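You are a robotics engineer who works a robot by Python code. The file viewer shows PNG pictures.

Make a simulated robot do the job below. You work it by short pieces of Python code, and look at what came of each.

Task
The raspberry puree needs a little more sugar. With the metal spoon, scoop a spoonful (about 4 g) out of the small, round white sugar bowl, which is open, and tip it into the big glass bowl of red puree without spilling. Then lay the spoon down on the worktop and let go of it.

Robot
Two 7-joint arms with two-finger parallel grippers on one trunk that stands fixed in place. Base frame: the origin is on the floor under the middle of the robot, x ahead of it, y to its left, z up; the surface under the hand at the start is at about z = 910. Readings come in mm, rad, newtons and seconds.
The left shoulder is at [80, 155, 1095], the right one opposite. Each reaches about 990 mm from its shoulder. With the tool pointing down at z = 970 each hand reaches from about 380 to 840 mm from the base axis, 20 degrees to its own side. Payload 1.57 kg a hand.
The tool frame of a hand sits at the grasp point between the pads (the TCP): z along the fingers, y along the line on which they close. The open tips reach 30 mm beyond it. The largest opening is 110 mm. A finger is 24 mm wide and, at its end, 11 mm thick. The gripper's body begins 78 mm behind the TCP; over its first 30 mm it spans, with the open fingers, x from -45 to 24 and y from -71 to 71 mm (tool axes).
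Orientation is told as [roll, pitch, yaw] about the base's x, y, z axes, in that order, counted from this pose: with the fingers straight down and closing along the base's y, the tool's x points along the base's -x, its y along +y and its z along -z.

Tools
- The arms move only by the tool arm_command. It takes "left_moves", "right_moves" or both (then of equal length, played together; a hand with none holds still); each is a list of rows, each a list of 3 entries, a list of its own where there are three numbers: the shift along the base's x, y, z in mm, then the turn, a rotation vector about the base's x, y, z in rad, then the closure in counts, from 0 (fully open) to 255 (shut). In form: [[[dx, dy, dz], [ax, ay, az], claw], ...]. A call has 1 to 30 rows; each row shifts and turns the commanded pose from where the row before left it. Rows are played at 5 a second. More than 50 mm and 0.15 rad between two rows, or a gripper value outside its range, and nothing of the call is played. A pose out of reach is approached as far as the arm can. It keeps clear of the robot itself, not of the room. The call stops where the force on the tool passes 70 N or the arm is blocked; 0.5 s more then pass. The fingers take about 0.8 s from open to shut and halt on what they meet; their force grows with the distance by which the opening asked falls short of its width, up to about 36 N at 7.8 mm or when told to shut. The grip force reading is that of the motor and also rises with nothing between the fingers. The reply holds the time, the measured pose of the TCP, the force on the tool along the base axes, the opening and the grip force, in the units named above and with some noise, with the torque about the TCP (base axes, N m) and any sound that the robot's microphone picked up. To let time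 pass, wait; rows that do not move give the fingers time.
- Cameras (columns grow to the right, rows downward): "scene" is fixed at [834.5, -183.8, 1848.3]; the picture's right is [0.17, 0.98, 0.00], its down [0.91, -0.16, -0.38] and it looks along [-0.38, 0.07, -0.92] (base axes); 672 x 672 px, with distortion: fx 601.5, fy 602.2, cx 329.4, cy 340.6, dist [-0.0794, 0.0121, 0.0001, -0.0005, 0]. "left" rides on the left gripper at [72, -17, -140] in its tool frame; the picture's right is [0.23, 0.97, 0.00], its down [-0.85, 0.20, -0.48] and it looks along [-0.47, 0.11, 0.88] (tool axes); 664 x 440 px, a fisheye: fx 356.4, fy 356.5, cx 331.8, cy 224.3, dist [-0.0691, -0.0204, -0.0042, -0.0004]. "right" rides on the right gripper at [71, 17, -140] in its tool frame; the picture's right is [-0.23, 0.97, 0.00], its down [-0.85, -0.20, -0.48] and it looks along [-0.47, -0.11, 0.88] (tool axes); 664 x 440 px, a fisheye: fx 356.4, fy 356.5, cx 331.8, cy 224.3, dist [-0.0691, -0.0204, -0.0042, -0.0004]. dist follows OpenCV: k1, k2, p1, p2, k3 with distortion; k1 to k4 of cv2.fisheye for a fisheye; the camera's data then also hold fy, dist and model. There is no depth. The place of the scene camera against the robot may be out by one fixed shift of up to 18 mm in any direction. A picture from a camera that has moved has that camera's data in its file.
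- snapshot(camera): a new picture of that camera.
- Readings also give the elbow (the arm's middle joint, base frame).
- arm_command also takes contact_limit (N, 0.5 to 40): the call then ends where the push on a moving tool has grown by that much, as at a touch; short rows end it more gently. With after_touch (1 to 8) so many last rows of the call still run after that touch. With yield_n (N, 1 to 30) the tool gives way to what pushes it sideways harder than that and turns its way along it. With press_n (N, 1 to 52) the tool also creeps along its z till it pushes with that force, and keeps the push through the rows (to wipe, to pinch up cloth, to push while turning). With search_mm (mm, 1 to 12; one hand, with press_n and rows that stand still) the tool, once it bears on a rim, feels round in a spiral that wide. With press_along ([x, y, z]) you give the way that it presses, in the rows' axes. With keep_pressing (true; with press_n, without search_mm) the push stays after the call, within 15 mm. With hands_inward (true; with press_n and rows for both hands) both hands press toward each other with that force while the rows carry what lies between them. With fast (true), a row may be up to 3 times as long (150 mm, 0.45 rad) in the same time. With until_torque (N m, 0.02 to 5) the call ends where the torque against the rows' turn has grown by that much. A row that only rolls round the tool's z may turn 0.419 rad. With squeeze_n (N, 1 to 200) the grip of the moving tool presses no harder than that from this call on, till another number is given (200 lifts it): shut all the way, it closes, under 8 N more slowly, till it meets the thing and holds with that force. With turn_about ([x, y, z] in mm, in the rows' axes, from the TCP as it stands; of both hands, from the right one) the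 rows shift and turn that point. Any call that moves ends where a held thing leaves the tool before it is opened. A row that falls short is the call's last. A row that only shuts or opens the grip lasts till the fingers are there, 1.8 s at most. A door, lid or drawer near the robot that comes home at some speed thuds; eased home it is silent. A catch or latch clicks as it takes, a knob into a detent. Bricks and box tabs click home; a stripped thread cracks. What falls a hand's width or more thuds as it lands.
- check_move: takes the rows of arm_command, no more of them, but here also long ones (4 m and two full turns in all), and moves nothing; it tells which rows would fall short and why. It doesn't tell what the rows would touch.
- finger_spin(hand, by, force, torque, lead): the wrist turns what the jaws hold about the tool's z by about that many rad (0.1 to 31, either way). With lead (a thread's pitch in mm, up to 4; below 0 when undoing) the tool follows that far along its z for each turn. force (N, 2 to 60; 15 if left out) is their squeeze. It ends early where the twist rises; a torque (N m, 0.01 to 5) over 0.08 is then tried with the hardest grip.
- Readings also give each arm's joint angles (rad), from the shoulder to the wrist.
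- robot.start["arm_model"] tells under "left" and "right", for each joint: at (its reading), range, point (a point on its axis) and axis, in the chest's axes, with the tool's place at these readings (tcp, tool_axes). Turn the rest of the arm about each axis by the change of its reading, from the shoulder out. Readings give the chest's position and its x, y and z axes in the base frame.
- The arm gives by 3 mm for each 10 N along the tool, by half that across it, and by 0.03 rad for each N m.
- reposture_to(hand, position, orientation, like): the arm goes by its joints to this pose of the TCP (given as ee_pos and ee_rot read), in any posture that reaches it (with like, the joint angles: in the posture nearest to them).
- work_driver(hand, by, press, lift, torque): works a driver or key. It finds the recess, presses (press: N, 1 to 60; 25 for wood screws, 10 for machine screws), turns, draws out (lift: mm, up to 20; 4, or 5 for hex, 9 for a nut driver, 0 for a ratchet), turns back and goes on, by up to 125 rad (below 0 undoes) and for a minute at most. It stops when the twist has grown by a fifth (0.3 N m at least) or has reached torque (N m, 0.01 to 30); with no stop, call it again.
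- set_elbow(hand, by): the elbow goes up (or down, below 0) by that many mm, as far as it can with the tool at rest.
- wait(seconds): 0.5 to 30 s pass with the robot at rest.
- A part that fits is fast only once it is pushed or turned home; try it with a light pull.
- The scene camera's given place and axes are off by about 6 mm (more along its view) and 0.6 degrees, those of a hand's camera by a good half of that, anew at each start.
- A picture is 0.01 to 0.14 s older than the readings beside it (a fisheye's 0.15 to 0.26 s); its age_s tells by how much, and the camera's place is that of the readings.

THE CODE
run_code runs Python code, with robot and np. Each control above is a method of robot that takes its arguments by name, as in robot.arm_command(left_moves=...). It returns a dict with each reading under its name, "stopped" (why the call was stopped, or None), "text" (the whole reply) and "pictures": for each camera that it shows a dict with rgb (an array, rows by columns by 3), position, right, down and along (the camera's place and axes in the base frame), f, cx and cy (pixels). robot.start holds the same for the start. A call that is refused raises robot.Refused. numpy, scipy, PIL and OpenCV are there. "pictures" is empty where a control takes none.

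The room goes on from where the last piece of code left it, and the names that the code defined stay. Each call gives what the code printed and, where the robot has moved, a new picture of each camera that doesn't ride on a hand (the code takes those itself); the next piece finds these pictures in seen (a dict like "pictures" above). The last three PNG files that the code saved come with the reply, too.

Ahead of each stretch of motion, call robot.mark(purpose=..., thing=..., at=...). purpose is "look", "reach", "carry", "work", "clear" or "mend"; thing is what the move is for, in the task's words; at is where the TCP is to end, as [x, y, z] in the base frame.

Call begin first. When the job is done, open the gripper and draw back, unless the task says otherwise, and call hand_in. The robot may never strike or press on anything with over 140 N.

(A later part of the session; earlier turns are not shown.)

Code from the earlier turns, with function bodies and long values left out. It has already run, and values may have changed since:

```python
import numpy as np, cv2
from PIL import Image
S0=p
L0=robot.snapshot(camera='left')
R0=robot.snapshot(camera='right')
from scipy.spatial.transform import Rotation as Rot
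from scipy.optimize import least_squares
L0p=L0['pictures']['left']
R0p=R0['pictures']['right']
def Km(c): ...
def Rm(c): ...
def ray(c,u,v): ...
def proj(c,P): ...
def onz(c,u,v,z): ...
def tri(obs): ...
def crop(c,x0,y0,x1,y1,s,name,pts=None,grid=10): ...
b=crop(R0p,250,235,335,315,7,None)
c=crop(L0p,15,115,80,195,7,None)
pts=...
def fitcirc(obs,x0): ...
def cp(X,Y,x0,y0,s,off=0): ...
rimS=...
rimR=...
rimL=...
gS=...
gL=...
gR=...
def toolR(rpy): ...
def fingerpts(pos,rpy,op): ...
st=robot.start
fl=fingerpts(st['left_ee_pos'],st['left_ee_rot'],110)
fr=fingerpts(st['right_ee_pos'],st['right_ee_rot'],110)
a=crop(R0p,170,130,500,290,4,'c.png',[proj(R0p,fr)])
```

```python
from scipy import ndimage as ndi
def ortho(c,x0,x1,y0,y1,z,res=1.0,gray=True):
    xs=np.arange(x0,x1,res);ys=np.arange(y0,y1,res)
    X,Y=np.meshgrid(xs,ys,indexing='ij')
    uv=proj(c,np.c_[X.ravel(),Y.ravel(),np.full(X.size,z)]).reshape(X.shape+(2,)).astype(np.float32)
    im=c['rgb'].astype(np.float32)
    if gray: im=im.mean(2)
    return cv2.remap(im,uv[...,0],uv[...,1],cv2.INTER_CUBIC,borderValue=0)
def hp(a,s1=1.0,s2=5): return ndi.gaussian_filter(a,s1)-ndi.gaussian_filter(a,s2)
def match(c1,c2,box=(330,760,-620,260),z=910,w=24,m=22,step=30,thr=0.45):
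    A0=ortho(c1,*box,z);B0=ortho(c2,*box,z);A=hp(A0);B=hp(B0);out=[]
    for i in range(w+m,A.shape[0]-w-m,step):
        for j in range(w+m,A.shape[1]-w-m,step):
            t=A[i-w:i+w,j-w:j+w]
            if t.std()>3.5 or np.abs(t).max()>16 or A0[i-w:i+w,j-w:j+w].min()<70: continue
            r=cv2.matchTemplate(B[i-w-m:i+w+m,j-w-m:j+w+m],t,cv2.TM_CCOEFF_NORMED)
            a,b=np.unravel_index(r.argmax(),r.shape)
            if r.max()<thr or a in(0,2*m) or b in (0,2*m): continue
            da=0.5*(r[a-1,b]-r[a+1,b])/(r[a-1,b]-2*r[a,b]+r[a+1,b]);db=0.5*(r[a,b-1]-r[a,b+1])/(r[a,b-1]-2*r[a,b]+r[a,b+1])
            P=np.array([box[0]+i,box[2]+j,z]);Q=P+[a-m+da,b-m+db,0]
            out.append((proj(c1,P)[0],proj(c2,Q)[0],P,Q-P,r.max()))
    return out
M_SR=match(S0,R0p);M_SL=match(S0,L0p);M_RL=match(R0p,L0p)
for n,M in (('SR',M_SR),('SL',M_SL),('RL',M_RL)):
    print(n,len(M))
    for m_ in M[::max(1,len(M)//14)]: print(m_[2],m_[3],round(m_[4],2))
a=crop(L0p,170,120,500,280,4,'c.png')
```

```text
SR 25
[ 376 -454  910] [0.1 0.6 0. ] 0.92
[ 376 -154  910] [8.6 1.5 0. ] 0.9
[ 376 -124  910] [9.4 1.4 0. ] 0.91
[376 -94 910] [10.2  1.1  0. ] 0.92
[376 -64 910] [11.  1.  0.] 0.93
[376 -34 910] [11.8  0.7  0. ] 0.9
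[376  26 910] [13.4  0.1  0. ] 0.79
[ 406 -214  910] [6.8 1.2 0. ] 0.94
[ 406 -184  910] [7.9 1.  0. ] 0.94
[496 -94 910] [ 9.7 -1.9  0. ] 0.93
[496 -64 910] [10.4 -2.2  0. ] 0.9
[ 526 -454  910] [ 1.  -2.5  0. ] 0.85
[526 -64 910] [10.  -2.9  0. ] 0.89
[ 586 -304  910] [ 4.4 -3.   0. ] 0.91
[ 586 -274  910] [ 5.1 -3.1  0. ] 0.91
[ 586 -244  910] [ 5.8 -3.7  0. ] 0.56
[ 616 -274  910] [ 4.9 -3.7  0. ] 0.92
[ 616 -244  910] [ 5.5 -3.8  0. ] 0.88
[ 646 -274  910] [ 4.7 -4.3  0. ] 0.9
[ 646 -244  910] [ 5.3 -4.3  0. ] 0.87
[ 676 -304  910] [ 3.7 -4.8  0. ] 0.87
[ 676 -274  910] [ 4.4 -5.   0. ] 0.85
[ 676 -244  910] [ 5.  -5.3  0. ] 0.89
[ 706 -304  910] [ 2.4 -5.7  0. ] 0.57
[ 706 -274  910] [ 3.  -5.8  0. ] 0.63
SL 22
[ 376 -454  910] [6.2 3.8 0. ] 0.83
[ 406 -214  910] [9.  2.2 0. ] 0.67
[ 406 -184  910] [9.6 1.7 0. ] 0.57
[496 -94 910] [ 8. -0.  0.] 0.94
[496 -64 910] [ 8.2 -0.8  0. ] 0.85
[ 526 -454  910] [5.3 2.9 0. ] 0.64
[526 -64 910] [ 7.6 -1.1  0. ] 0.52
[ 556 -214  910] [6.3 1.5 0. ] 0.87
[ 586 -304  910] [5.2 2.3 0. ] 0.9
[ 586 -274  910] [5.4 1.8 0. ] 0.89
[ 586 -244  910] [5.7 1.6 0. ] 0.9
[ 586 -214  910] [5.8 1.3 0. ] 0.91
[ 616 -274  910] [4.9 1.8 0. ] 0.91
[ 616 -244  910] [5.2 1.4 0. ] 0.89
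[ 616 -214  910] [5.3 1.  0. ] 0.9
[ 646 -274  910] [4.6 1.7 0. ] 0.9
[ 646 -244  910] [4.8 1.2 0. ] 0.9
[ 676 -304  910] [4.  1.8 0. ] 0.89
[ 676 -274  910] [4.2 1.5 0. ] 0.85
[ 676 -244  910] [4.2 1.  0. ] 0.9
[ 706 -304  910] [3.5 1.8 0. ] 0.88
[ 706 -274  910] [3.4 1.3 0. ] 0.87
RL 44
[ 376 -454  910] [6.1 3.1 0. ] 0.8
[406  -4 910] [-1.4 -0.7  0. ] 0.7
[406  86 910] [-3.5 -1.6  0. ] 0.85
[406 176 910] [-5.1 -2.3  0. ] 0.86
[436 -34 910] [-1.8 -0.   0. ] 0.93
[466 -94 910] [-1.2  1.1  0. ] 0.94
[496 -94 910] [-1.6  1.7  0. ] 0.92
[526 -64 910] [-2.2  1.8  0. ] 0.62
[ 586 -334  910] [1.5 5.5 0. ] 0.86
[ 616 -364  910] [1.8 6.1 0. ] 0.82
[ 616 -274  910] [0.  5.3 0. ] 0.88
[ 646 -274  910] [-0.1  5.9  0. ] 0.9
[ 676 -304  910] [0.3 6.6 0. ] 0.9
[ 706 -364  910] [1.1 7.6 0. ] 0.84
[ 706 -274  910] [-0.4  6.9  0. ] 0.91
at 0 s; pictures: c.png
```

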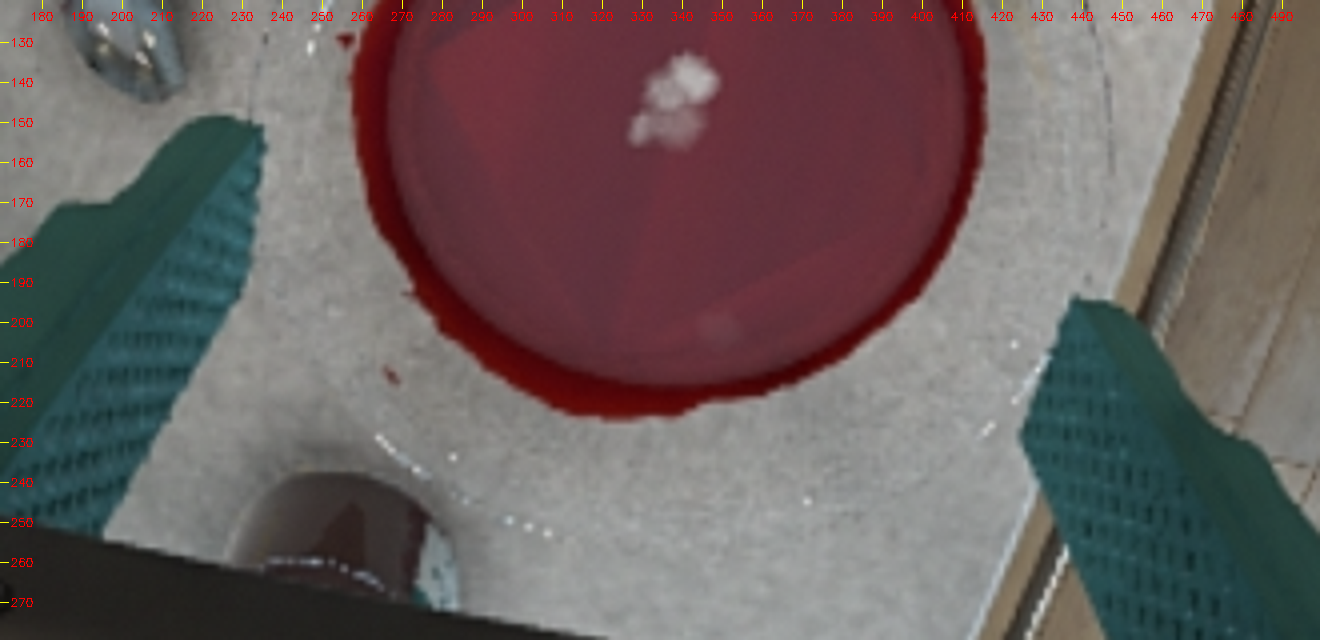

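```python
def match(c1,c2,box=(330,900,-700,260),z=910,w=16,m=18,step=20,thr=0.7):
    A0=ortho(c1,*box,z);B0=ortho(c2,*box,z);A=hp(A0,1,4);B=hp(B0,1,4);out=[]
    for i in range(w+m,A.shape[0]-w-m,step):
        for j in range(w+m,A.shape[1]-w-m,step):
            t=A[i-w:i+w,j-w:j+w]
            if t.std()>5 or np.abs(t).max()>22 or A0[i-w:i+w,j-w:j+w].min()<80: continue
            r=cv2.matchTemplate(B[i-w-m:i+w+m,j-w-m:j+w+m],t,cv2.TM_CCOEFF_NORMED)
            a,b=np.unravel_index(r.argmax(),r.shape)
            if r.max()<thr or a in(0,2*m) or b in (0,2*m): continue
            da=0.5*(r[a-1,b]-r[a+1,b])/(r[a-1,b]-2*r[a,b]+r[a+1,b]);db=0.5*(r[a,b-1]-r[a,b+1])/(r[a,b-1]-2*r[a,b]+r[a,b+1])
            P=np.array([box[0]+i,box[2]+j,z]);Q=P+[a-m+da,b-m+db,0]
            out.append((proj(c1,P)[0],proj(c2,Q)[0],P,Q-P,r.max()))
    return out
M_SR=match(S0,R0p);M_SL=match(S0,L0p);M_RL=match(R0p,L0p)
print(len(M_SR),len(M_SL),len(M_RL))
def adj(c,p):
    # p: shift (camera axes) and small rotation (camera axes)
    R=Rm(c);R2=R@Rot.from_rotvec(p[3:6]).as_matrix();d=dict(c)
    d['position']=np.array(c['position'],float)+R@p[:3];d['right'],d['down'],d['along']=R2.T;return d
def camrays(c,uvs):
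    R=Rm(c);return np.array([R.T@ray(c,*uv)[1] for uv in uvs])
def hit(c,D,z):
    W=D@Rm(c).T;o=c['position'];return o+W*((z-o[2])/W[:,2])[:,None]
pairs=[]
for (n1,c1),(n2,c2),M in ((('S',S0),('R',R0p),M_SR),(('S',S0),('L',L0p),M_SL),(('R',R0p),('L',L0p),M_RL)):
    pairs.append((n1,c1,camrays(c1,[m[0] for m in M]),n2,c2,camrays(c2,[m[1] for m in M])))
cornR=np.array([(221,197.3),(235.2,235.5),(433.7,153),(437,193.5)]) # (x+,y-),(x-,y-),(x+,y+),(x-,y+)
cornL=np.array([(235.3,151),(231.5,192),(438.5,193.5),(425.3,229.5)])
def corners(pos,rpy,w,z,y):
    R=toolR(rpy);return np.array([np.array(pos)+R@np.array([sx*w,sy*y,z]) for sy in(-1,1) for sx in (1,-1)])
def resid(x,show=False):
    P={'S':x[0:6],'R':x[6:12],'L':x[12:18]};z=x[18];w,zf,yf=x[19:22];r=[]
    for n1,c1,D1,n2,c2,D2 in pairs:
        e=(hit(adj(c1,P[n1]),D1,z)-hit(adj(c2,P[n2]),D2,z))[:,:2].ravel()
        if show: print(n1,n2,np.median(np.abs(e)))
        r.append(np.arcsinh(e/0.5)*0.6)
    eR=proj(adj(R0p,P['R']),corners(st['right_ee_pos'],st['right_ee_rot'],w,zf,yf))-cornR
    eL=proj(adj(L0p,P['L']),corners(st['left_ee_pos'],st['left_ee_rot'],w,zf,yf))-cornL
    r+= [eR.ravel()/1.2,eL.ravel()/1.2]
    # fingertips in the scene picture: forward inner corners
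    cl=corners(st['left_ee_pos'],st['left_ee_rot'],w,zf,yf)[[1,3]];cr=corners(st['right_ee_pos'],st['right_ee_rot'],w,zf,yf)[[1,3]]
    eS=proj(adj(S0,P['S']),np.r_[cl,cr])-np.array([(436.5,271.5),(526,256),(119.3,311.8),(205,296)])
    r.append(eS.ravel()/1.5)
    if show: print(eR,eL,eS)
    r+=[P['S'][:3]/10,P['S'][3:]/0.008,P['R'][:3]/2.5,P['R'][3:]/0.005,P['L'][:3]/2.5,P['L'][3:]/0.005,[(z-910)/4,(w-11.5)/1,(zf-30)/1.5,(yf-55)/1]]
    return np.concatenate(r)
x0=np.zeros(22);x0[18:]=[910,11.5,30,55]
sol=least_squares(resid,x0,x_scale=np.r_[([1]*3+[.002]*3)*3,1,1,1,1]);resid(sol.x,True)
with np.printoptions(precision=4): print(sol.x)
CAL={'scene':sol.x[0:6],'right':sol.x[6:12],'left':sol.x[12:18]}
Sc=adj(S0,CAL['scene']);Rc=adj(R0p,CAL['right']);Lc=adj(L0p,CAL['left'])
mp={id(S0):Sc,id(R0p):Rc,id(L0p):Lc}
for k,o in pts.items(): print(k,tri([(mp[id(c)],u,v) for c,u,v in o]))
x,f=fitcirc([(Sc,rimS),(Rc,rimR),(Lc,rimL)],[650,-420,970,37]);print(x,np.abs(f).max())
x,f=fitcirc([(Sc,gS),(Rc,gR),(Lc,gL)],[555,80,1000,115]);print(x,np.abs(f).max())
```

```text
370 377 284
S R 0.05928157696948233
S L 0.08981635952247302
R L 0.09640568914755931
[[-0.3  0.2]
 [-0.1 -0.6]
 [-0.7 -0.6]
 [ 0.6  0.5]] [[ 0.4  0.5]
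 [-0.5 -0.5]
 [-0.2  0. ]
 [-0.4  0. ]] [[ 1.5 -0.5]
 [ 0.9 -0.3]
 [ 0.6  0.1]
 [ 0.6  0.6]]
[  6.5873   9.1914   7.7443   0.0019  -0.0043   0.0166  -1.0388  -3.7463
   3.313   -0.0051   0.0113  -0.0041  -1.2078   1.8809  -3.6631  -0.0021
   0.001    0.0101 909.7136  11.6243  29.507   55.585 ]
hend (array([ 460.8, -223.2,  911.6]), [0.6, 0.2, 0.7])
neck (array([ 551.3, -131.9,  925.1]), [1.4, 1.0, 1.0])
tip (array([593.9, -90.3, 923.5]), [0.4, 0.5, 0.7])
sugarclump (array([555.4,  82.1, 949.3]), [0.5, 0.6, 0.2])
lemonA (array([ 489.4, -422.6,  916.9]), [0.6, 0.6])
lemonB (array([ 517.5, -354.8,  911.5]), [0.4, 0.7, 0.4])
[ 638.5 -424.8  974.6   37.3] 0.8272060488258919
[ 563.9   85.2 1002.2  126.9] 1.9451304033257966
at 0 s; pictures: none, as the robot has not moved
```

```python
H0=np.array([460.8,-223.2]);T0=np.array([593.9,-90.3]);es=(T0-H0)/np.linalg.norm(T0-H0);en=np.array([-es[1],es[0]])
print(np.degrees(np.arctan2(es[1],es[0])),np.linalg.norm(T0-H0))
def strip(c,zf,s0=-10,s1=205,n=32,k=7,H=None,e=None):
    H=H0 if H is None else H; e=es if e is None else e; nn=np.array([-e[1],e[0]])
    ss=np.arange(s0,s1,1/k);ns=np.arange(n,-n,-1/k);Sg,Ng=np.meshgrid(ss,ns)
    P=np.c_[H[0]+Sg.ravel()*e[0]+Ng.ravel()*nn[0],H[1]+Sg.ravel()*e[1]+Ng.ravel()*nn[1],zf(Sg.ravel())]
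    uv=proj(c,P).reshape(Sg.shape+(2,)).astype(np.float32)
    im=cv2.remap(c['rgb'],uv[...,0],uv[...,1],cv2.INTER_CUBIC)
    for s in range(0,s1,10):
        X=int((s-s0)*k);cv2.line(im,(X,0),(X,10),(255,255,0),1);cv2.putText(im,str(s),(X-10,22),0,0.4,(255,0,0),1)
        for q in range(-30,31,10): cv2.circle(im,(X,int((n-q)*k)),1,(255,0,0) if q==0 else (255,255,0),-1)
    return im
zf=lambda s:np.interp(s,[0,128,188],[911.6,925,923.5])
Image.fromarray(np.vstack([strip(c,zf) for c in (Sc,Rc,Lc)])).save('a.png')
for c in (Sc,Rc,Lc):
    d=np.r_[H0+es*80,918]-c['position'];print('slope along,across per mm height',d[:2]@es/d[2],d[:2]@en/d[2])
```

```text
44.95692047464947 188.09045696153748
slope along,across per mm height 0.2401450426327324 -0.25761778870764845
slope along,across per mm height -0.5020838504758235 -0.027345852695082225
slope along,across per mm height 0.19622743530844028 0.4386662640075739
at 0 s; pictures: a.png
```

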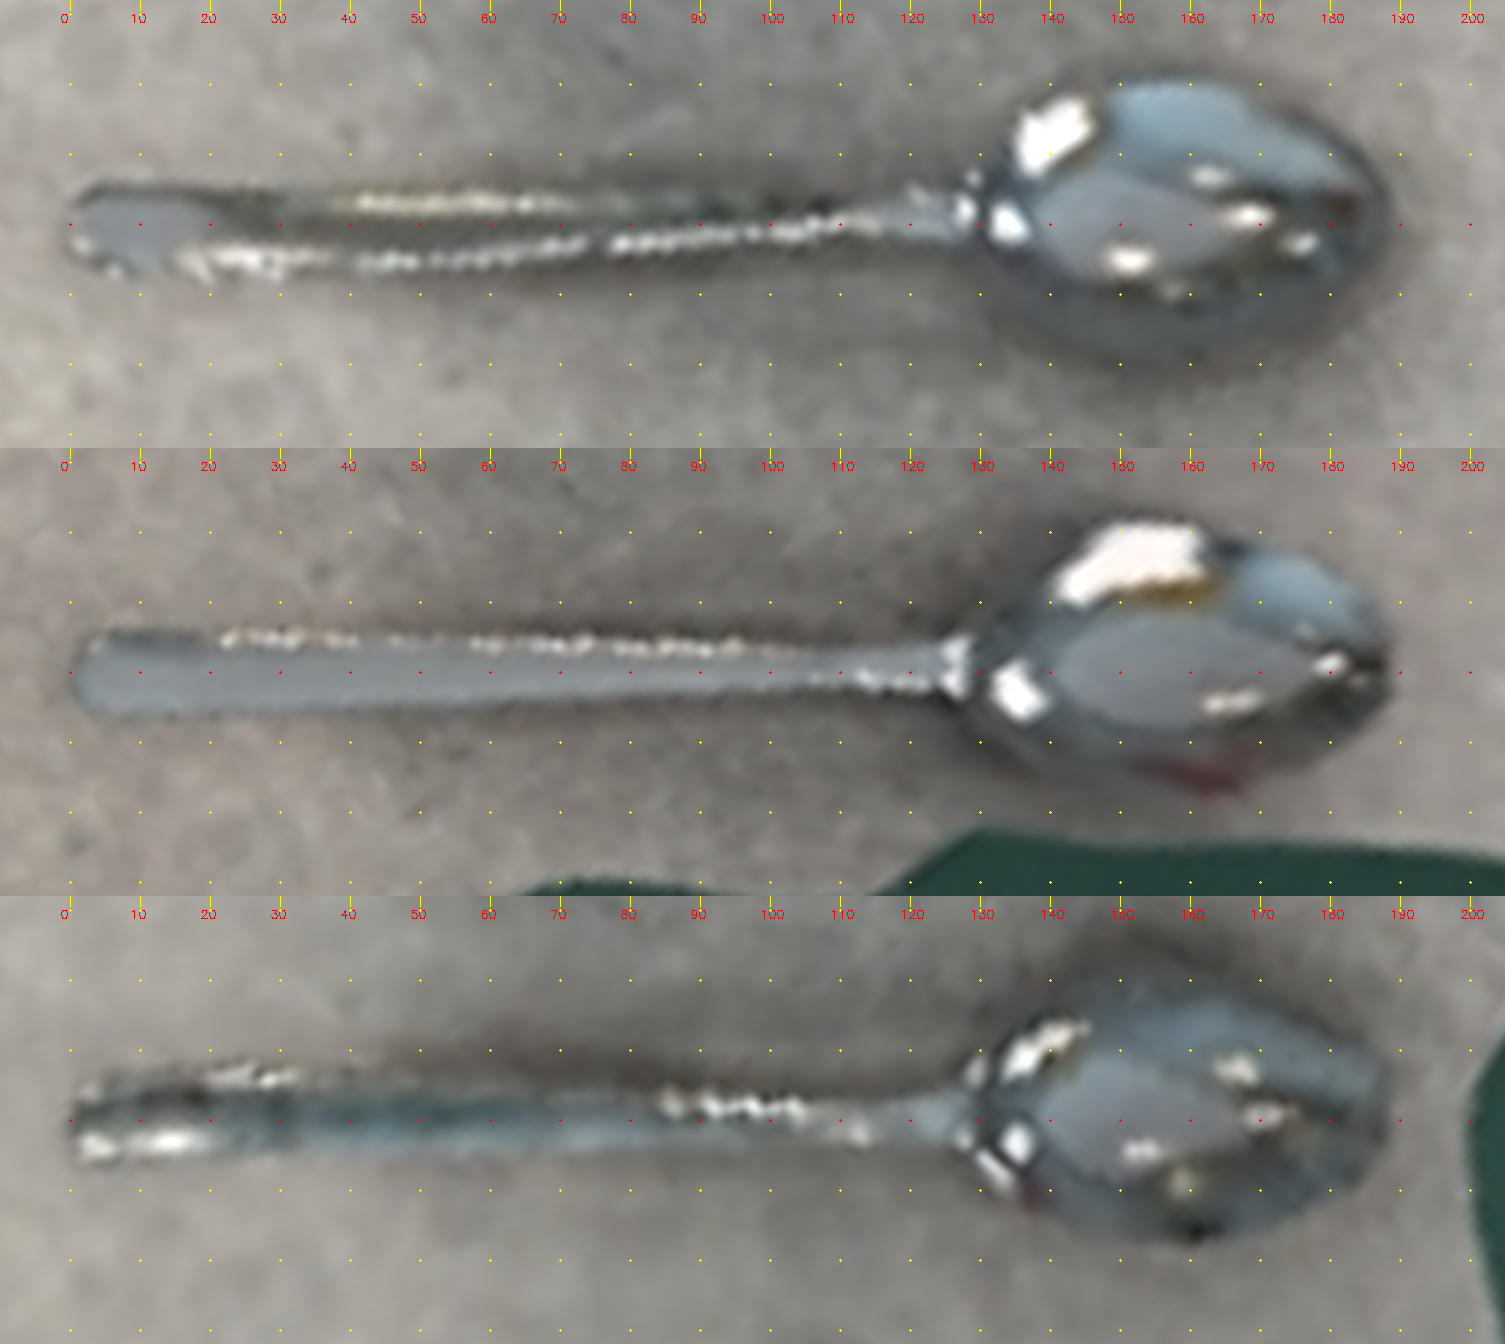

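```python
from scipy.spatial.transform import Slerp
for n,uv,z in (('flute1 base',(90,565),911),('flute2 base',(35,527),911),('lemonbowl',(342,510),990),('bottle',(449,520),930),('cap',(464,510),1060)): print(n,onz(Sc,*uv,z))
print('flute1 rim',[onz(Sc,25,557,z) for z in (1080,1100,1120,1140)])
def spoonR(yaw,pitch=0,roll=0):
    # columns e,n,u ; pitch>0 = tip down; degrees
    return Rot.from_euler('ZYX',[yaw,pitch,roll],degrees=True).as_matrix()
ALPHA=np.radians(33)
Rst=np.array([[np.cos(ALPHA),0,np.sin(ALPHA)],[0,-1,0],[np.sin(ALPHA),0,-np.cos(ALPHA)]]).T  # tool axes in spoon frame
Rst=np.c_[[np.cos(ALPHA),0,np.sin(ALPHA)],[0,-1,0],[np.sin(ALPHA),0,-np.cos(ALPHA)]]
Rg=spoonR(45)@Rst
corner=np.r_[H0+es*62,910.9]
Pg=corner+11.6*Rg[:,0]-29.5*Rg[:,2]
tipW=np.r_[T0,923.5]
tipT=Rg.T@(tipW-Pg); print('Pg',Pg,'tip in tool',tipT, Rot.from_matrix(Rg@np.diag([-1,1,-1.])).as_euler('xyz'))
def pose_from_tip(tip,yaw,pitch=0,roll=0):
    R=spoonR(yaw,pitch,roll)@Rst; return np.array(tip,float)-R@tipT,R
def meas(r,h='right'): return np.array(r[h+'_ee_pos'],float),toolR(r[h+'_ee_rot'])
def rows_from(cur,poses,claw):
    rows=[];P,R=cur
    for i,(P2,R2) in enumerate(poses):
        c=claw[i] if hasattr(claw,'__len__') else claw
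        rows.append([[float(v) for v in P2-P],[float(v) for v in Rot.from_matrix(R2@R.T).as_rotvec()],int(round(c))]);P,R=P2,R2
    return rows
cur=meas(st)
SB=np.array([638.5,-424.8]);GB=np.array([563.9,85.2])
plan=[(Pg+[0,0,70],Rg),(Pg,Rg),(Pg+[0,0,90],Rg),pose_from_tip([*SB,1000],45,55),pose_from_tip([*SB,935],45,65),pose_from_tip([*(SB+es*30),940],45,33),pose_from_tip([*(SB+es*30),1020],45,0),
 pose_from_tip([*(GB+[15,25]),1030],65,0),pose_from_tip([*(GB+[15,25]),990],65,20,-50),pose_from_tip([*(GB+[15,25]),985],65,20,-100)]
r=robot.check_move(right_moves=rows_from(cur,plan,170));print(r['text'])
# own kinematics
AM=st['arm_model']['right'];CH=np.array(st['chest position']);CA=np.array(st['chest axes']).T
def fk(q,AM=AM):
    R=np.eye(3);t=np.zeros(3);pts=[]
    for i in range(7):
        a=np.array(AM['axis'][i]);a/=np.linalg.norm(a);p=np.array(AM['point'][i]);pts.append(CH+CA@(R@p+t))
        Ri=Rot.from_rotvec(a*(q[i]-AM['at'][i])).as_matrix();t=R@(p-Ri@p)+t;R=R@Ri
    return CH+CA@(R@np.array(AM['tcp'])+t),CA@R@np.array(AM['tool_axes']).T,np.array(pts)
def ik(P,R,q):
    q=np.array(q,float)
    for _ in range(60):
        p,r_,_=fk(q);e=np.r_[(P-p)/300,Rot.from_matrix(R@r_.T).as_rotvec()]
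        if np.linalg.norm(e)<1e-4:break
        J=np.zeros((6,7))
        for i in range(7):
            d=q.copy();d[i]+=1e-5;p2,r2,_=fk(d);J[:,i]=np.r_[(p2-p)/300,Rot.from_matrix(r2@r_.T).as_rotvec()]/1e-5
        e*=min(1,0.1/np.linalg.norm(e));q+=J.T@np.linalg.solve(J@J.T+1e-4*np.eye(6),e)
    return q
q=st['right_joint angles']
for P,R in plan:
    q=ik(P,R,q)
    with np.printoptions(precision=2): print(P.round(),q,fk(q)[2][3].round(),fk(q)[2][5].round())
```

```text
flute1 base [ 743.8 -530.   911. ]
flute2 base [ 674.1 -611.8  911. ]
lemonbowl [ 742.4 -150.6  990. ]
bottle [780.    2.4 930. ]
cap [ 780.6   -1.7 1060. ]
flute1 rim [array([ 738.6, -546.1, 1080. ]), array([ 741.3, -536.4, 1100. ]), array([ 744. , -526.7, 1120. ]), array([ 746.8, -517. , 1140. ])]
Pg [ 500.2 -183.9  942. ] tip in tool [101.    0.1  87.6] [ 0.   0.6 -2.4]
right hand would fall short: row 10 (row 10: joint 4 at its end (1 is at the shoulder); short by 16.0 mm and 0.646 rad; no clear posture reaches the last pose from here; it does with the tool turned by [0.0, -0.192, -0.489] rad about the base axes)
[ 500. -184. 1012.] [ 0.26  0.14 -0.04  2.32  0.82  0.51  1.33] [ 168. -241. 1469.] [ 407. -277. 1216.]
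[ 500. -184.  942.] [0.37 0.31 0.04 2.37 1.16 0.39 0.91] [ 224. -267. 1444.] [ 407. -277. 1146.]
[ 500. -184. 1032.] [ 0.22  0.1  -0.07  2.3   0.74  0.55  1.43] [ 153. -236. 1474.] [ 407. -277. 1236.]
[ 595. -468. 1119.] [ 0.16  0.66 -0.34  1.06 -0.3   1.53  1.96] [ 343. -257. 1370.] [ 660. -403. 1344.]
[ 611. -452. 1063.] [ 0.09  0.79 -0.38  1.06 -0.39  1.52  2.06] [ 382. -236. 1335.] [ 702. -361. 1269.]
[ 588. -475. 1028.] [ 0.39  0.58 -0.2   1.35 -0.03  1.13  1.81] [ 305. -303. 1383.] [ 588. -475. 1271.]
[ 566. -497. 1038.] [0.83 0.53 0.03 1.45 0.5  1.11 1.31] [ 238. -373. 1383.] [ 472. -591. 1242.]
[ 523.  -10. 1048.] [0.2  0.23 0.37 2.16 0.49 0.52 1.73] [ 204. -225. 1463.] [ 467. -130. 1252.]
[ 515.    7. 1046.] [-1.39  0.28 -0.89  2.45 -2.01  0.31  4.06] [ 133.  -92. 1481.] [ 340.    1. 1215.]
[ 509.    4. 1027.] [-1.12  0.86 -0.62  2.73 -2.7   1.59  4.73] [ 237.   82. 1367.] [ 270.  -35. 1039.]
at 0 s; pictures: scene
```

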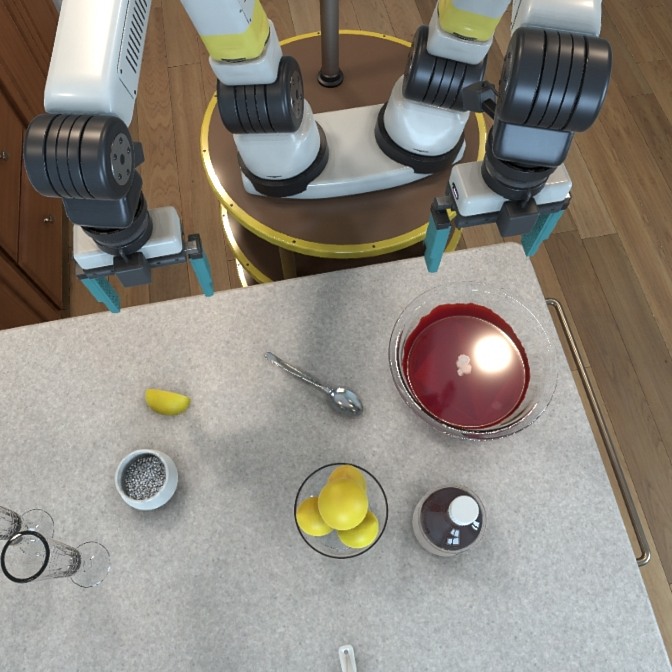

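```python
def ease(N,a=0.25):
    t=np.linspace(0,1,2001);v=np.minimum(1,np.minimum(t/a,(1-t)/a));v=np.sin(v*np.pi/2)**2*0.9+0.1*(v>0)
    s=np.cumsum(v);s/=s[-1];return np.interp(np.arange(1,N+1)/N,t,s)
def bez(ps,t):
    ps=[np.array(p,float) for p in ps]
    while len(ps)>1: ps=[a+(b-a)*t for a,b in zip(ps[:-1],ps[1:])]
    return ps[0]
def slerp(Ra,Rb,t): return Rot.from_rotvec(Rot.from_matrix(Rb@Ra.T).as_rotvec()*t).as_matrix()@Ra
def lim(rows): return max(np.linalg.norm(r[0]) for r in rows),max(np.linalg.norm(r[1]) for r in rows)
def show(r): print('\n'.join(l for l in r['text'].split('\n') if not l.startswith(('left_','chest'))))
def cam(n):
    return adj(robot.snapshot(camera=n)['pictures'][n],CAL[n])
Ppre=Pg+[0,0,45]
ts=ease(22,0.2)
poses=[(bez([cur[0],[495,-195,1110],Ppre],t),slerp(cur[1],Rg,t)) for t in ts]
rows=rows_from(cur,poses,175*ts);print(lim(rows))
print(robot.check_move(right_moves=rows)['text'])
robot.mark(purpose='reach',thing='metal spoon',at=[float(v) for v in Pg])
r=robot.arm_command(right_moves=rows);show(r)
cmd=poses[-1]
R1=cam('right');L1=cam('left');S1=cam('scene')
Image.fromarray(R1['rgb']).resize((1328,880),Image.LANCZOS).save('a.png')
Image.fromarray(L1['rgb']).resize((1328,880),Image.LANCZOS).save('b.png')
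```

```text
(np.float64(16.155454364038004), np.float64(0.1324363148029088))
every row is in reach
time_s: 5.5
right_ee_pos: [499.4, -182.5, 987.8]
right_ee_rot: [-0.002, 0.57, -2.356]
right_wrist_force: [0.5, -0.2, 0.1]
right_wrist_torque: [-0.02, -0.01, -0.01]
right_opening: 34.8
right_finger_force: 0.1
right_joint angles: [0.279, 0.182, -0.033, 2.349, 0.915, 0.463, 1.21]
right_elbow: [183.6, -247.5, 1464.9]
right joints allow a turn about the tool's z of: [1.92, -6.283]
at 6 s; pictures: scene, a.png, b.png
```

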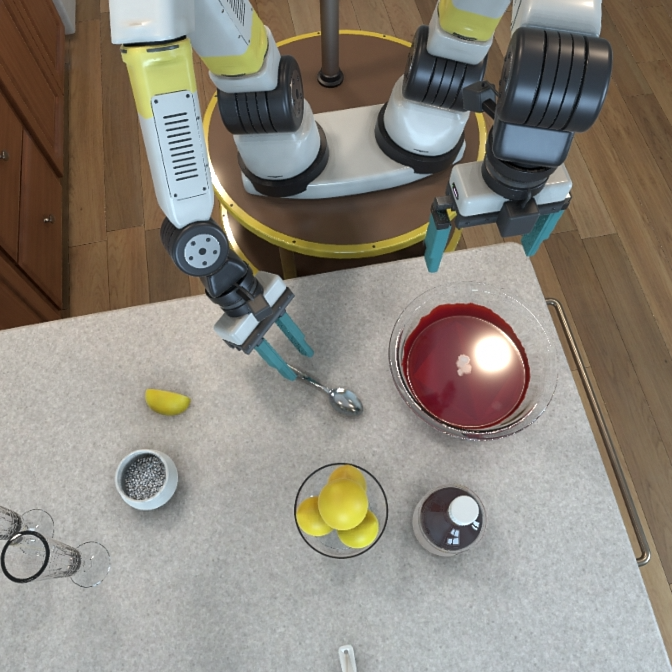

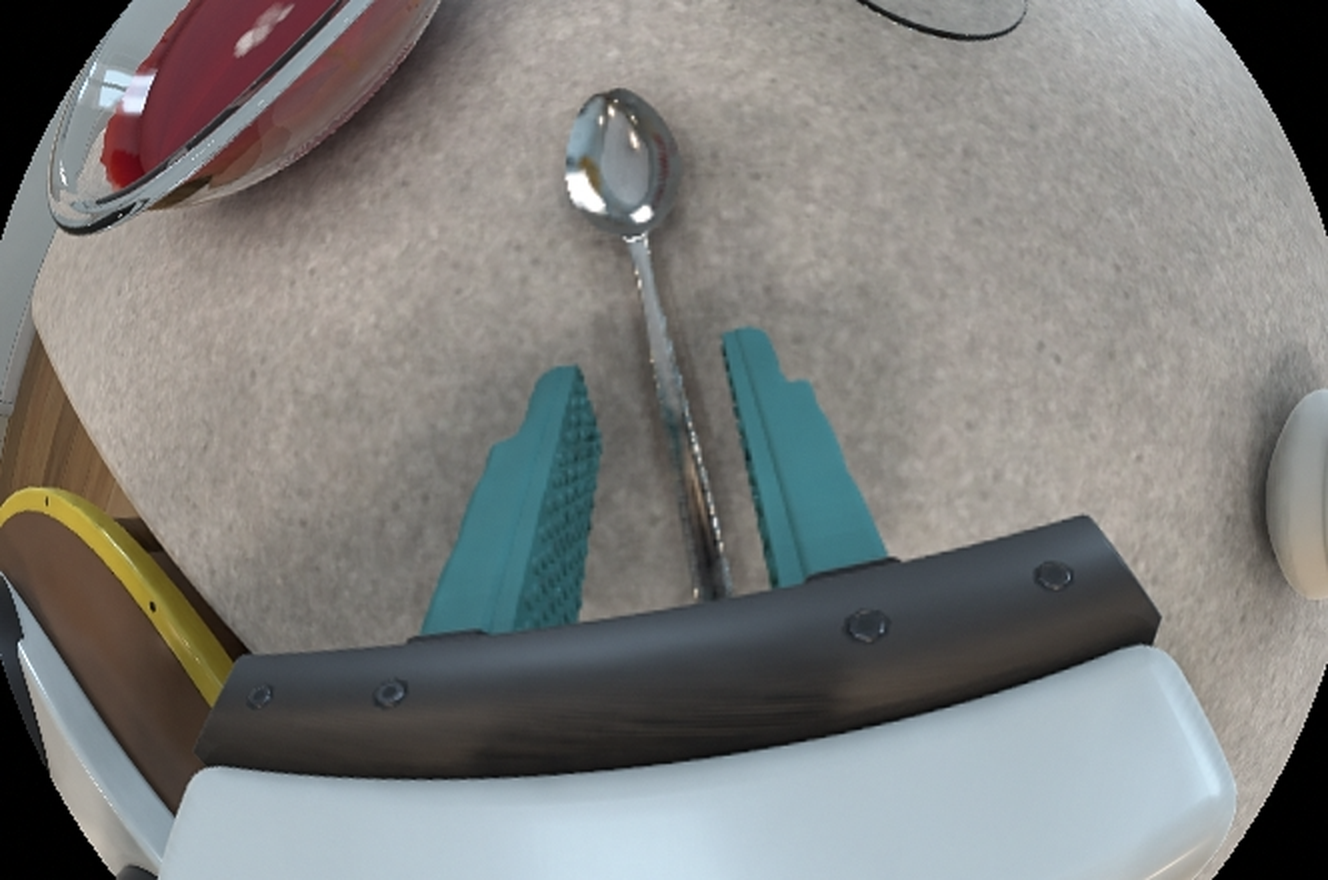

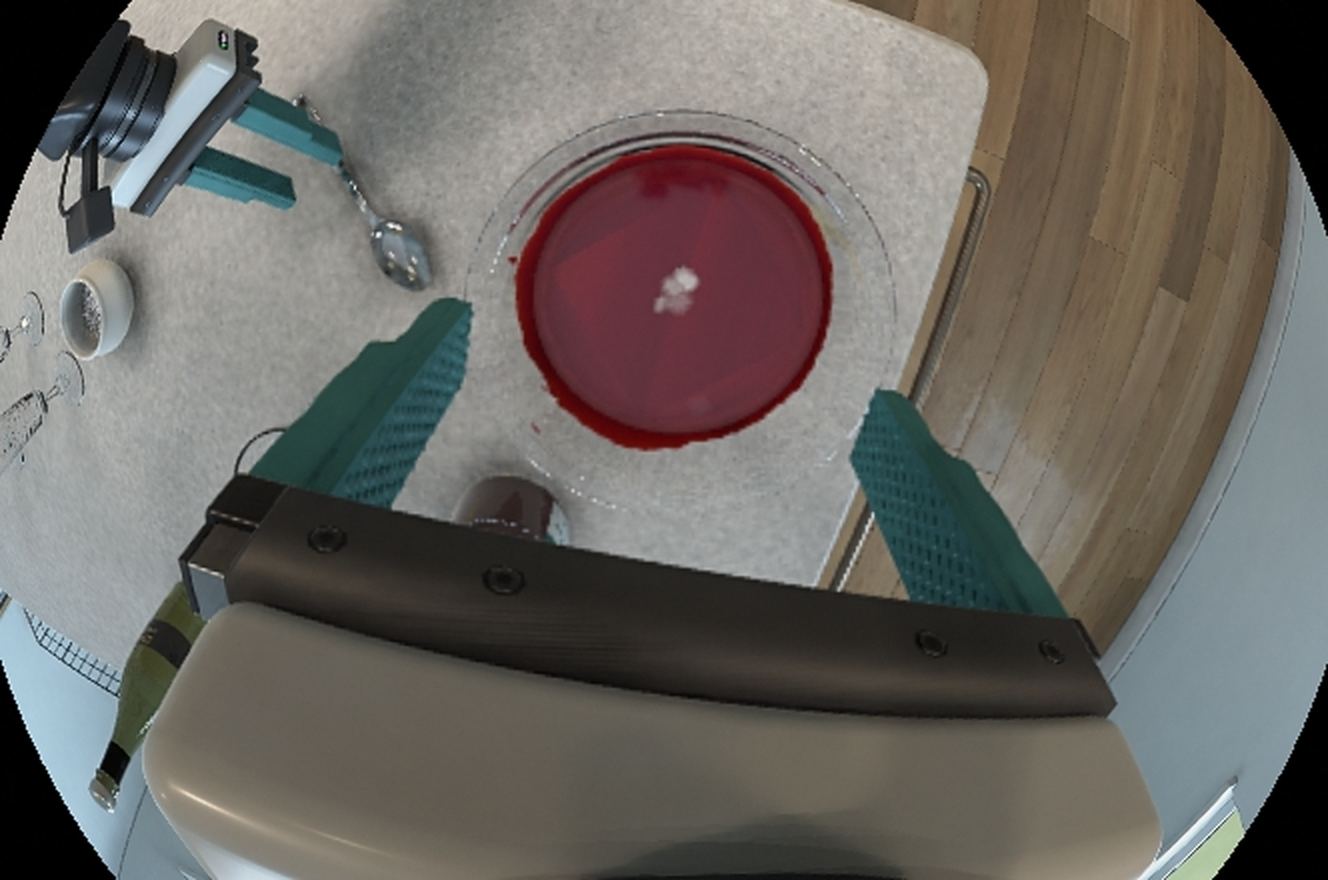

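```python
r1=r
R1raw=robot.snapshot(camera='right')['pictures']['right']
M1=match(adj(R1raw,CAL['right']),Rc,box=(400,720,-380,0),step=14);M2=match(adj(R1raw,CAL['right']),Sc,box=(400,720,-380,0),step=14)
print(len(M1),len(M2),np.median([m[3] for m in M1],0),np.median([m[3] for m in M2],0))
pairs=pairs[:3]
pairs.append(('R',R1raw,camrays(R1raw,[m[0] for m in M1]),'R',R0p,camrays(R0p,[m[1] for m in M1])))
pairs.append(('R',R1raw,camrays(R1raw,[m[0] for m in M2]),'S',S0,camrays(S0,[m[1] for m in M2])))
# allow a small pose error for each hand picture
def resid2(x,show=False):
    P={'S':x[0:6],'R':x[6:12],'L':x[12:18]};z=x[18];w,zf,yf=x[19:22];r=[]
    ex={id(R0p):x[22:28],id(R1raw):x[28:34]}
    for n1,c1,D1,n2,c2,D2 in pairs:
        e=(hit(adj(c1,P[n1]+ex.get(id(c1),0)),D1,z)-hit(adj(c2,P[n2]+ex.get(id(c2),0)),D2,z))[:,:2].ravel()
        if show: print(n1,n2,np.median(np.abs(e)))
        r.append(np.arcsinh(e/0.5)*0.6)
    eR=proj(adj(R0p,P['R']),corners(st['right_ee_pos'],st['right_ee_rot'],w,zf,yf))-cornR
    eL=proj(adj(L0p,P['L']),corners(st['left_ee_pos'],st['left_ee_rot'],w,zf,yf))-cornL
    r+= [eR.ravel()/1.2,eL.ravel()/1.2]
    cl=corners(st['left_ee_pos'],st['left_ee_rot'],w,zf,yf)[[1,3]];cr=corners(st['right_ee_pos'],st['right_ee_rot'],w,zf,yf)[[1,3]]
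    eS=proj(adj(S0,P['S']),np.r_[cl,cr])-np.array([(436.5,271.5),(526,256),(119.3,311.8),(205,296)])
    r.append(eS.ravel()/1.5)
    if show: print(eR,eL,eS)
    r+=[P['S'][:3]/10,P['S'][3:]/0.008,P['R'][:3]/2.5,P['R'][3:]/0.005,P['L'][:3]/2.5,P['L'][3:]/0.005,[(z-910)/4,(w-11.5)/1,(zf-30)/1.5,(yf-55)/1]]
    r+=[x[22:25]/0.4,x[25:28]/0.0015,x[28:31]/0.4,x[31:34]/0.0015]
    return np.concatenate(r)
sol2=least_squares(resid2,np.r_[sol.x,np.zeros(12)],x_scale=np.r_[([1]*3+[.002]*3)*3,1,1,1,1,([1]*3+[.002]*3)*2]);resid2(sol2.x,True)
with np.printoptions(precision=4): print(sol2.x)
X=sol2.x;CAL={'scene':X[0:6],'right':X[6:12],'left':X[12:18]}
Sc=adj(S0,CAL['scene']);Rc=adj(R0p,CAL['right']+X[22:28]);Lc=adj(L0p,CAL['left']);R1=adj(R1raw,CAL['right']+X[28:34])
mp={id(S0):Sc,id(R0p):Rc,id(L0p):Lc}
for k,o in pts.items(): print(k,tri([(mp[id(c)],u,v) for c,u,v in o]))
x,f=fitcirc([(Sc,rimS),(Rc,rimR),(Lc,rimL)],[650,-420,970,37]);print(x,np.abs(f).max())
x,f=fitcirc([(Sc,gS),(Rc,gR),(Lc,gL)],[555,80,1000,115]);print(x,np.abs(f).max())
zf=lambda s:np.interp(s,[0,20,40,60,80,100,120,128,135,188],[912,912,913.8,917,920.5,923.5,925.5,925,923.5,923.5])-909.7+X[18]
Image.fromarray(np.vstack([strip(c,zf) for c in (R1,Sc,Lc)])).save('a.png')
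```

```text
133 179 [-1.9 -2.   0. ] [-1.9 -2.1  0. ]
S R 0.05926718525540764
S L 0.0879176592651163
R L 0.09944699188528716
R R 0.053993309292934555
R S 0.039316986004863
[[-1.  -0.3]
 [-0.9 -1.1]
 [-1.2 -1.1]
 [ 0.1  0.1]] [[ 0.7  0.3]
 [-0.3 -0.7]
 [-0.2  0.2]
 [-0.3  0.1]] [[ 1.5 -0.5]
 [ 0.9 -0.3]
 [-0.1 -0.4]
 [-0.2  0.3]]
[  7.4862   8.5154   8.0256   0.002   -0.0048   0.015   -0.4645  -2.4915
   2.6621  -0.0037   0.0101  -0.0048  -1.4335   2.6826  -4.7419  -0.0022
   0.0018   0.0086 912.4701  11.5811  27.757   55.4167   0.4045   0.1829
  -0.2931  -0.0014   0.0021  -0.0007   0.1901   0.2634   0.4516  -0.0003
   0.0004   0.0003]
hend (array([ 461.4, -222.6,  914.4]), [0.6, 0.2, 0.7])
neck (array([ 551.5, -131.4,  927.8]), [1.4, 1.0, 1.0])
tip (array([593.9, -89.8, 926.2]), [0.4, 0.5, 0.7])
sugarclump (array([555.3,  82. , 951.9]), [0.5, 0.6, 0.2])
lemonA (array([ 490.2, -421.3,  919.6]), [0.6, 0.6])
lemonB (array([ 518.2, -353.7,  914.2]), [0.4, 0.7, 0.4])
[ 638.9 -423.3  977.2   37.2] 0.8244586530176476
[ 563.7   85.1 1004.7  126.5] 1.9556486506392274
at 6 s; pictures: a.png
```

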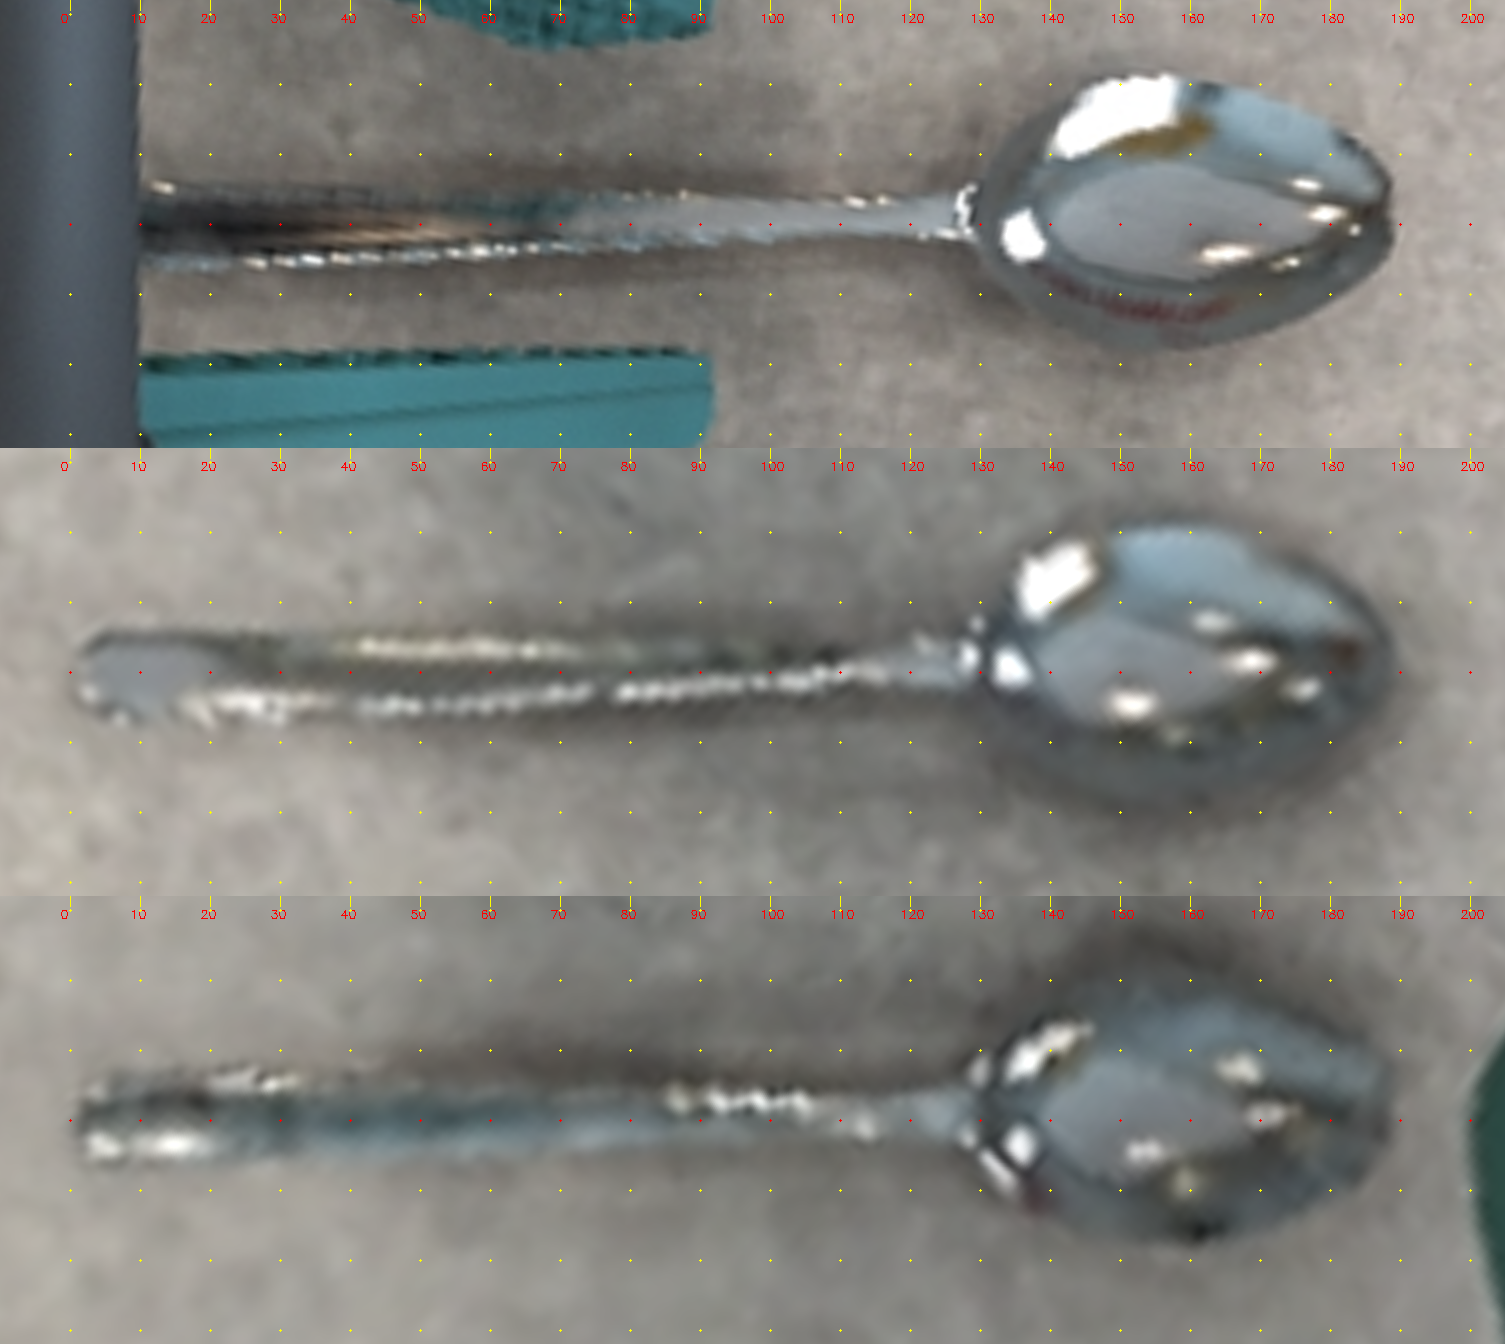

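```python
Rg=spoonR(45.6)@Rst
Pm,Rm_=meas(r1)
tgt=np.r_[H0+es*56.2+en*0.3,943.2]
d=tgt-Pm;d[:2]*=0.7;print(Pm,tgt,d)
Pc=cmd[0]+d
ts=ease(9,0.3)
poses=[(cmd[0]+d*t,slerp(cmd[1],Rg,t)) for t in ts]
rows=rows_from(cmd,poses,175+25*ts)
robot.mark(purpose='reach',thing='metal spoon',at=[float(v) for v in tgt])
r=robot.arm_command(right_moves=rows,contact_limit=4);show(r);print(r['stopped'])
cmd=poses[-1];r2=r
R2=cam('right');L2=cam('left')
crop(R2,220,0,440,320,4,'a.png',grid=20)
crop(L2,90,0,240,160,6,'b.png',grid=20)
```

```text
[ 499.4 -182.5  987.8] [ 500.4 -183.3  943.2] [  0.7  -0.5 -44.6]
time_s: 8.1
right_ee_pos: [500.4, -183.9, 941.8]
right_ee_rot: [-0.002, 0.575, -2.348]
right_wrist_force: [0.7, 0.0, -0.6]
right_wrist_torque: [-0.03, 0.03, 0.01]
right_opening: 24.4
right_finger_force: 0.0
right_joint angles: [0.361, 0.295, 0.031, 2.37, 1.14, 0.396, 0.929]
right_elbow: [221.3, -267.0, 1444.6]
right joints allow a turn about the tool's z of: [2.094, -6.283]
None
at 8 s; pictures: scene, a.png, b.png
```

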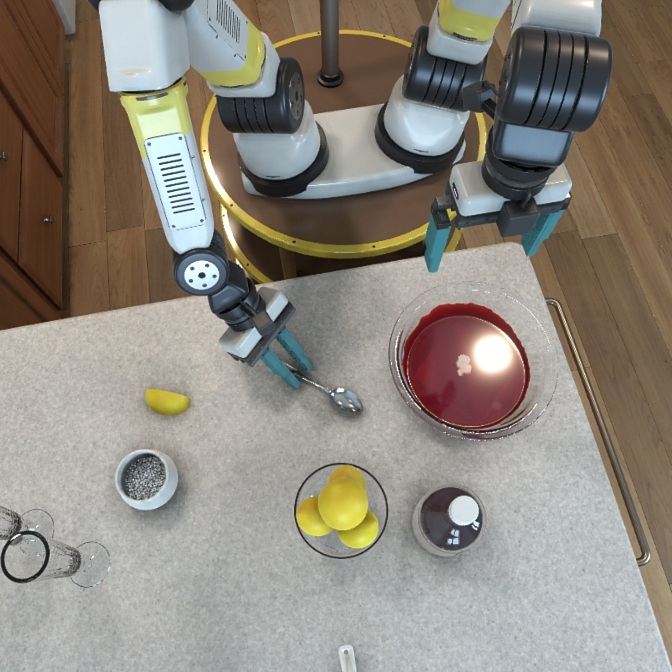

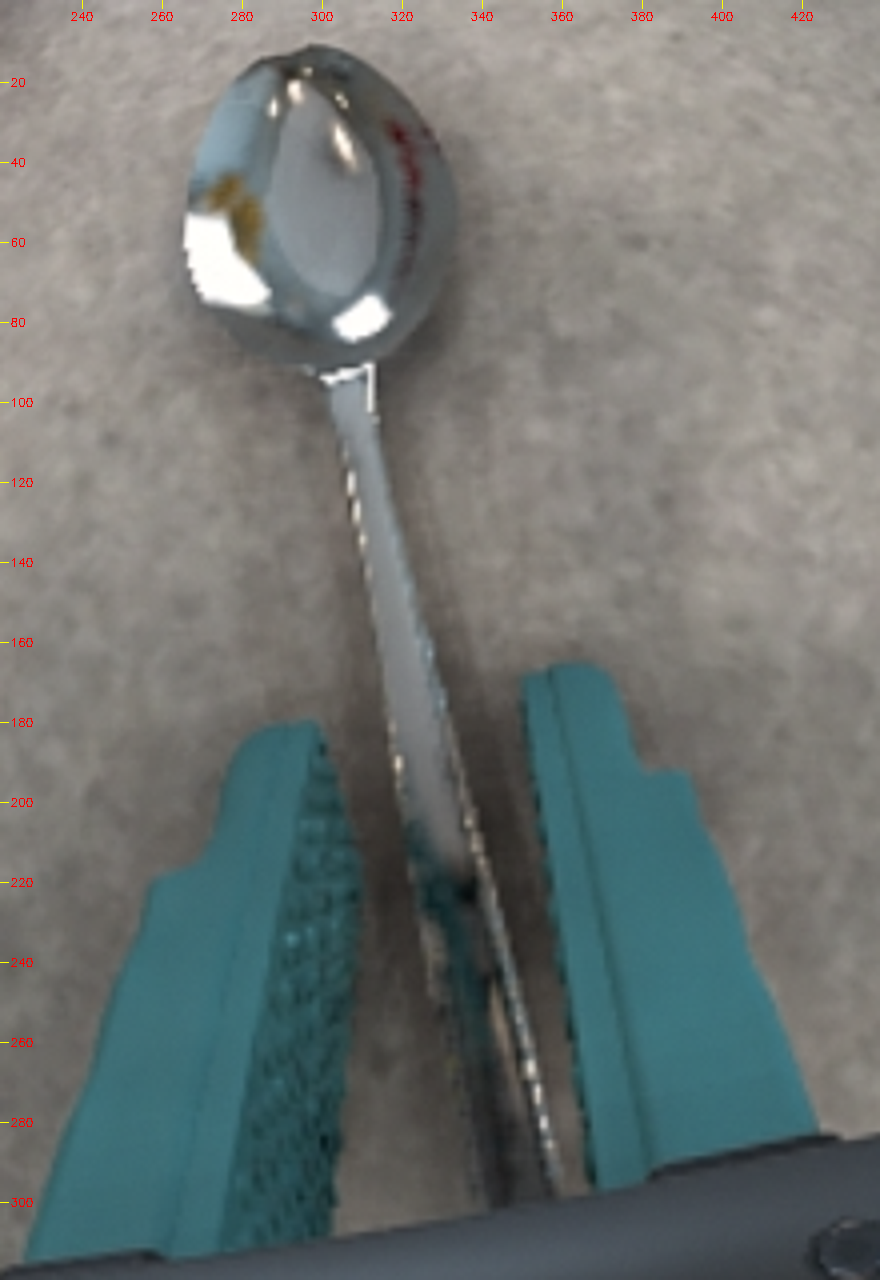

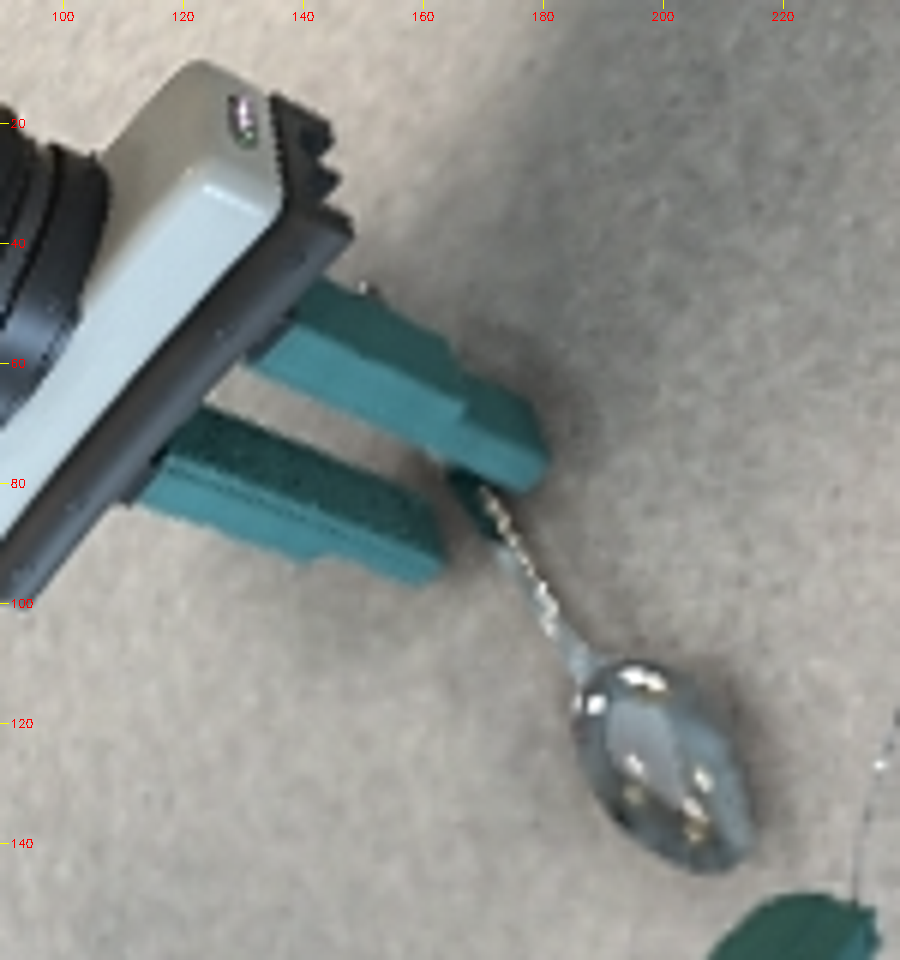

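```python
robot.mark(purpose='reach',thing='metal spoon',at=[500.4,-183.9,941.8])
r=robot.arm_command(right_moves=[[[0,0,0],[0,0,0],228],[[0,0,0],[0,0,0],255]]);show(r);print(r['stopped'])
r3=r
R3=cam('right');L3=cam('left');S3=cam('scene')
crop(R3,220,0,440,320,4,'a.png',grid=20)
crop(L3,90,0,240,160,6,'b.png',grid=20)
```

```text
time_s: 9.3
right_ee_pos: [501.2, -185.6, 942.6]
right_ee_rot: [-0.003, 0.574, -2.349]
right_wrist_force: [0.2, -0.7, 0.3]
right_mean force: [-0.08, -0.33, 0.15]
right_wrist_torque: [-0.07, 0.02, 0.01]
right_opening: 8.5
right_finger_force: 36.0
right_joint angles: [0.36, 0.297, 0.028, 2.368, 1.133, 0.398, 0.935]
right_elbow: [221.3, -267.0, 1444.6]
right joints allow a turn about the tool's z of: [2.094, -6.283]
None
at 9 s; pictures: scene, a.png, b.png
```

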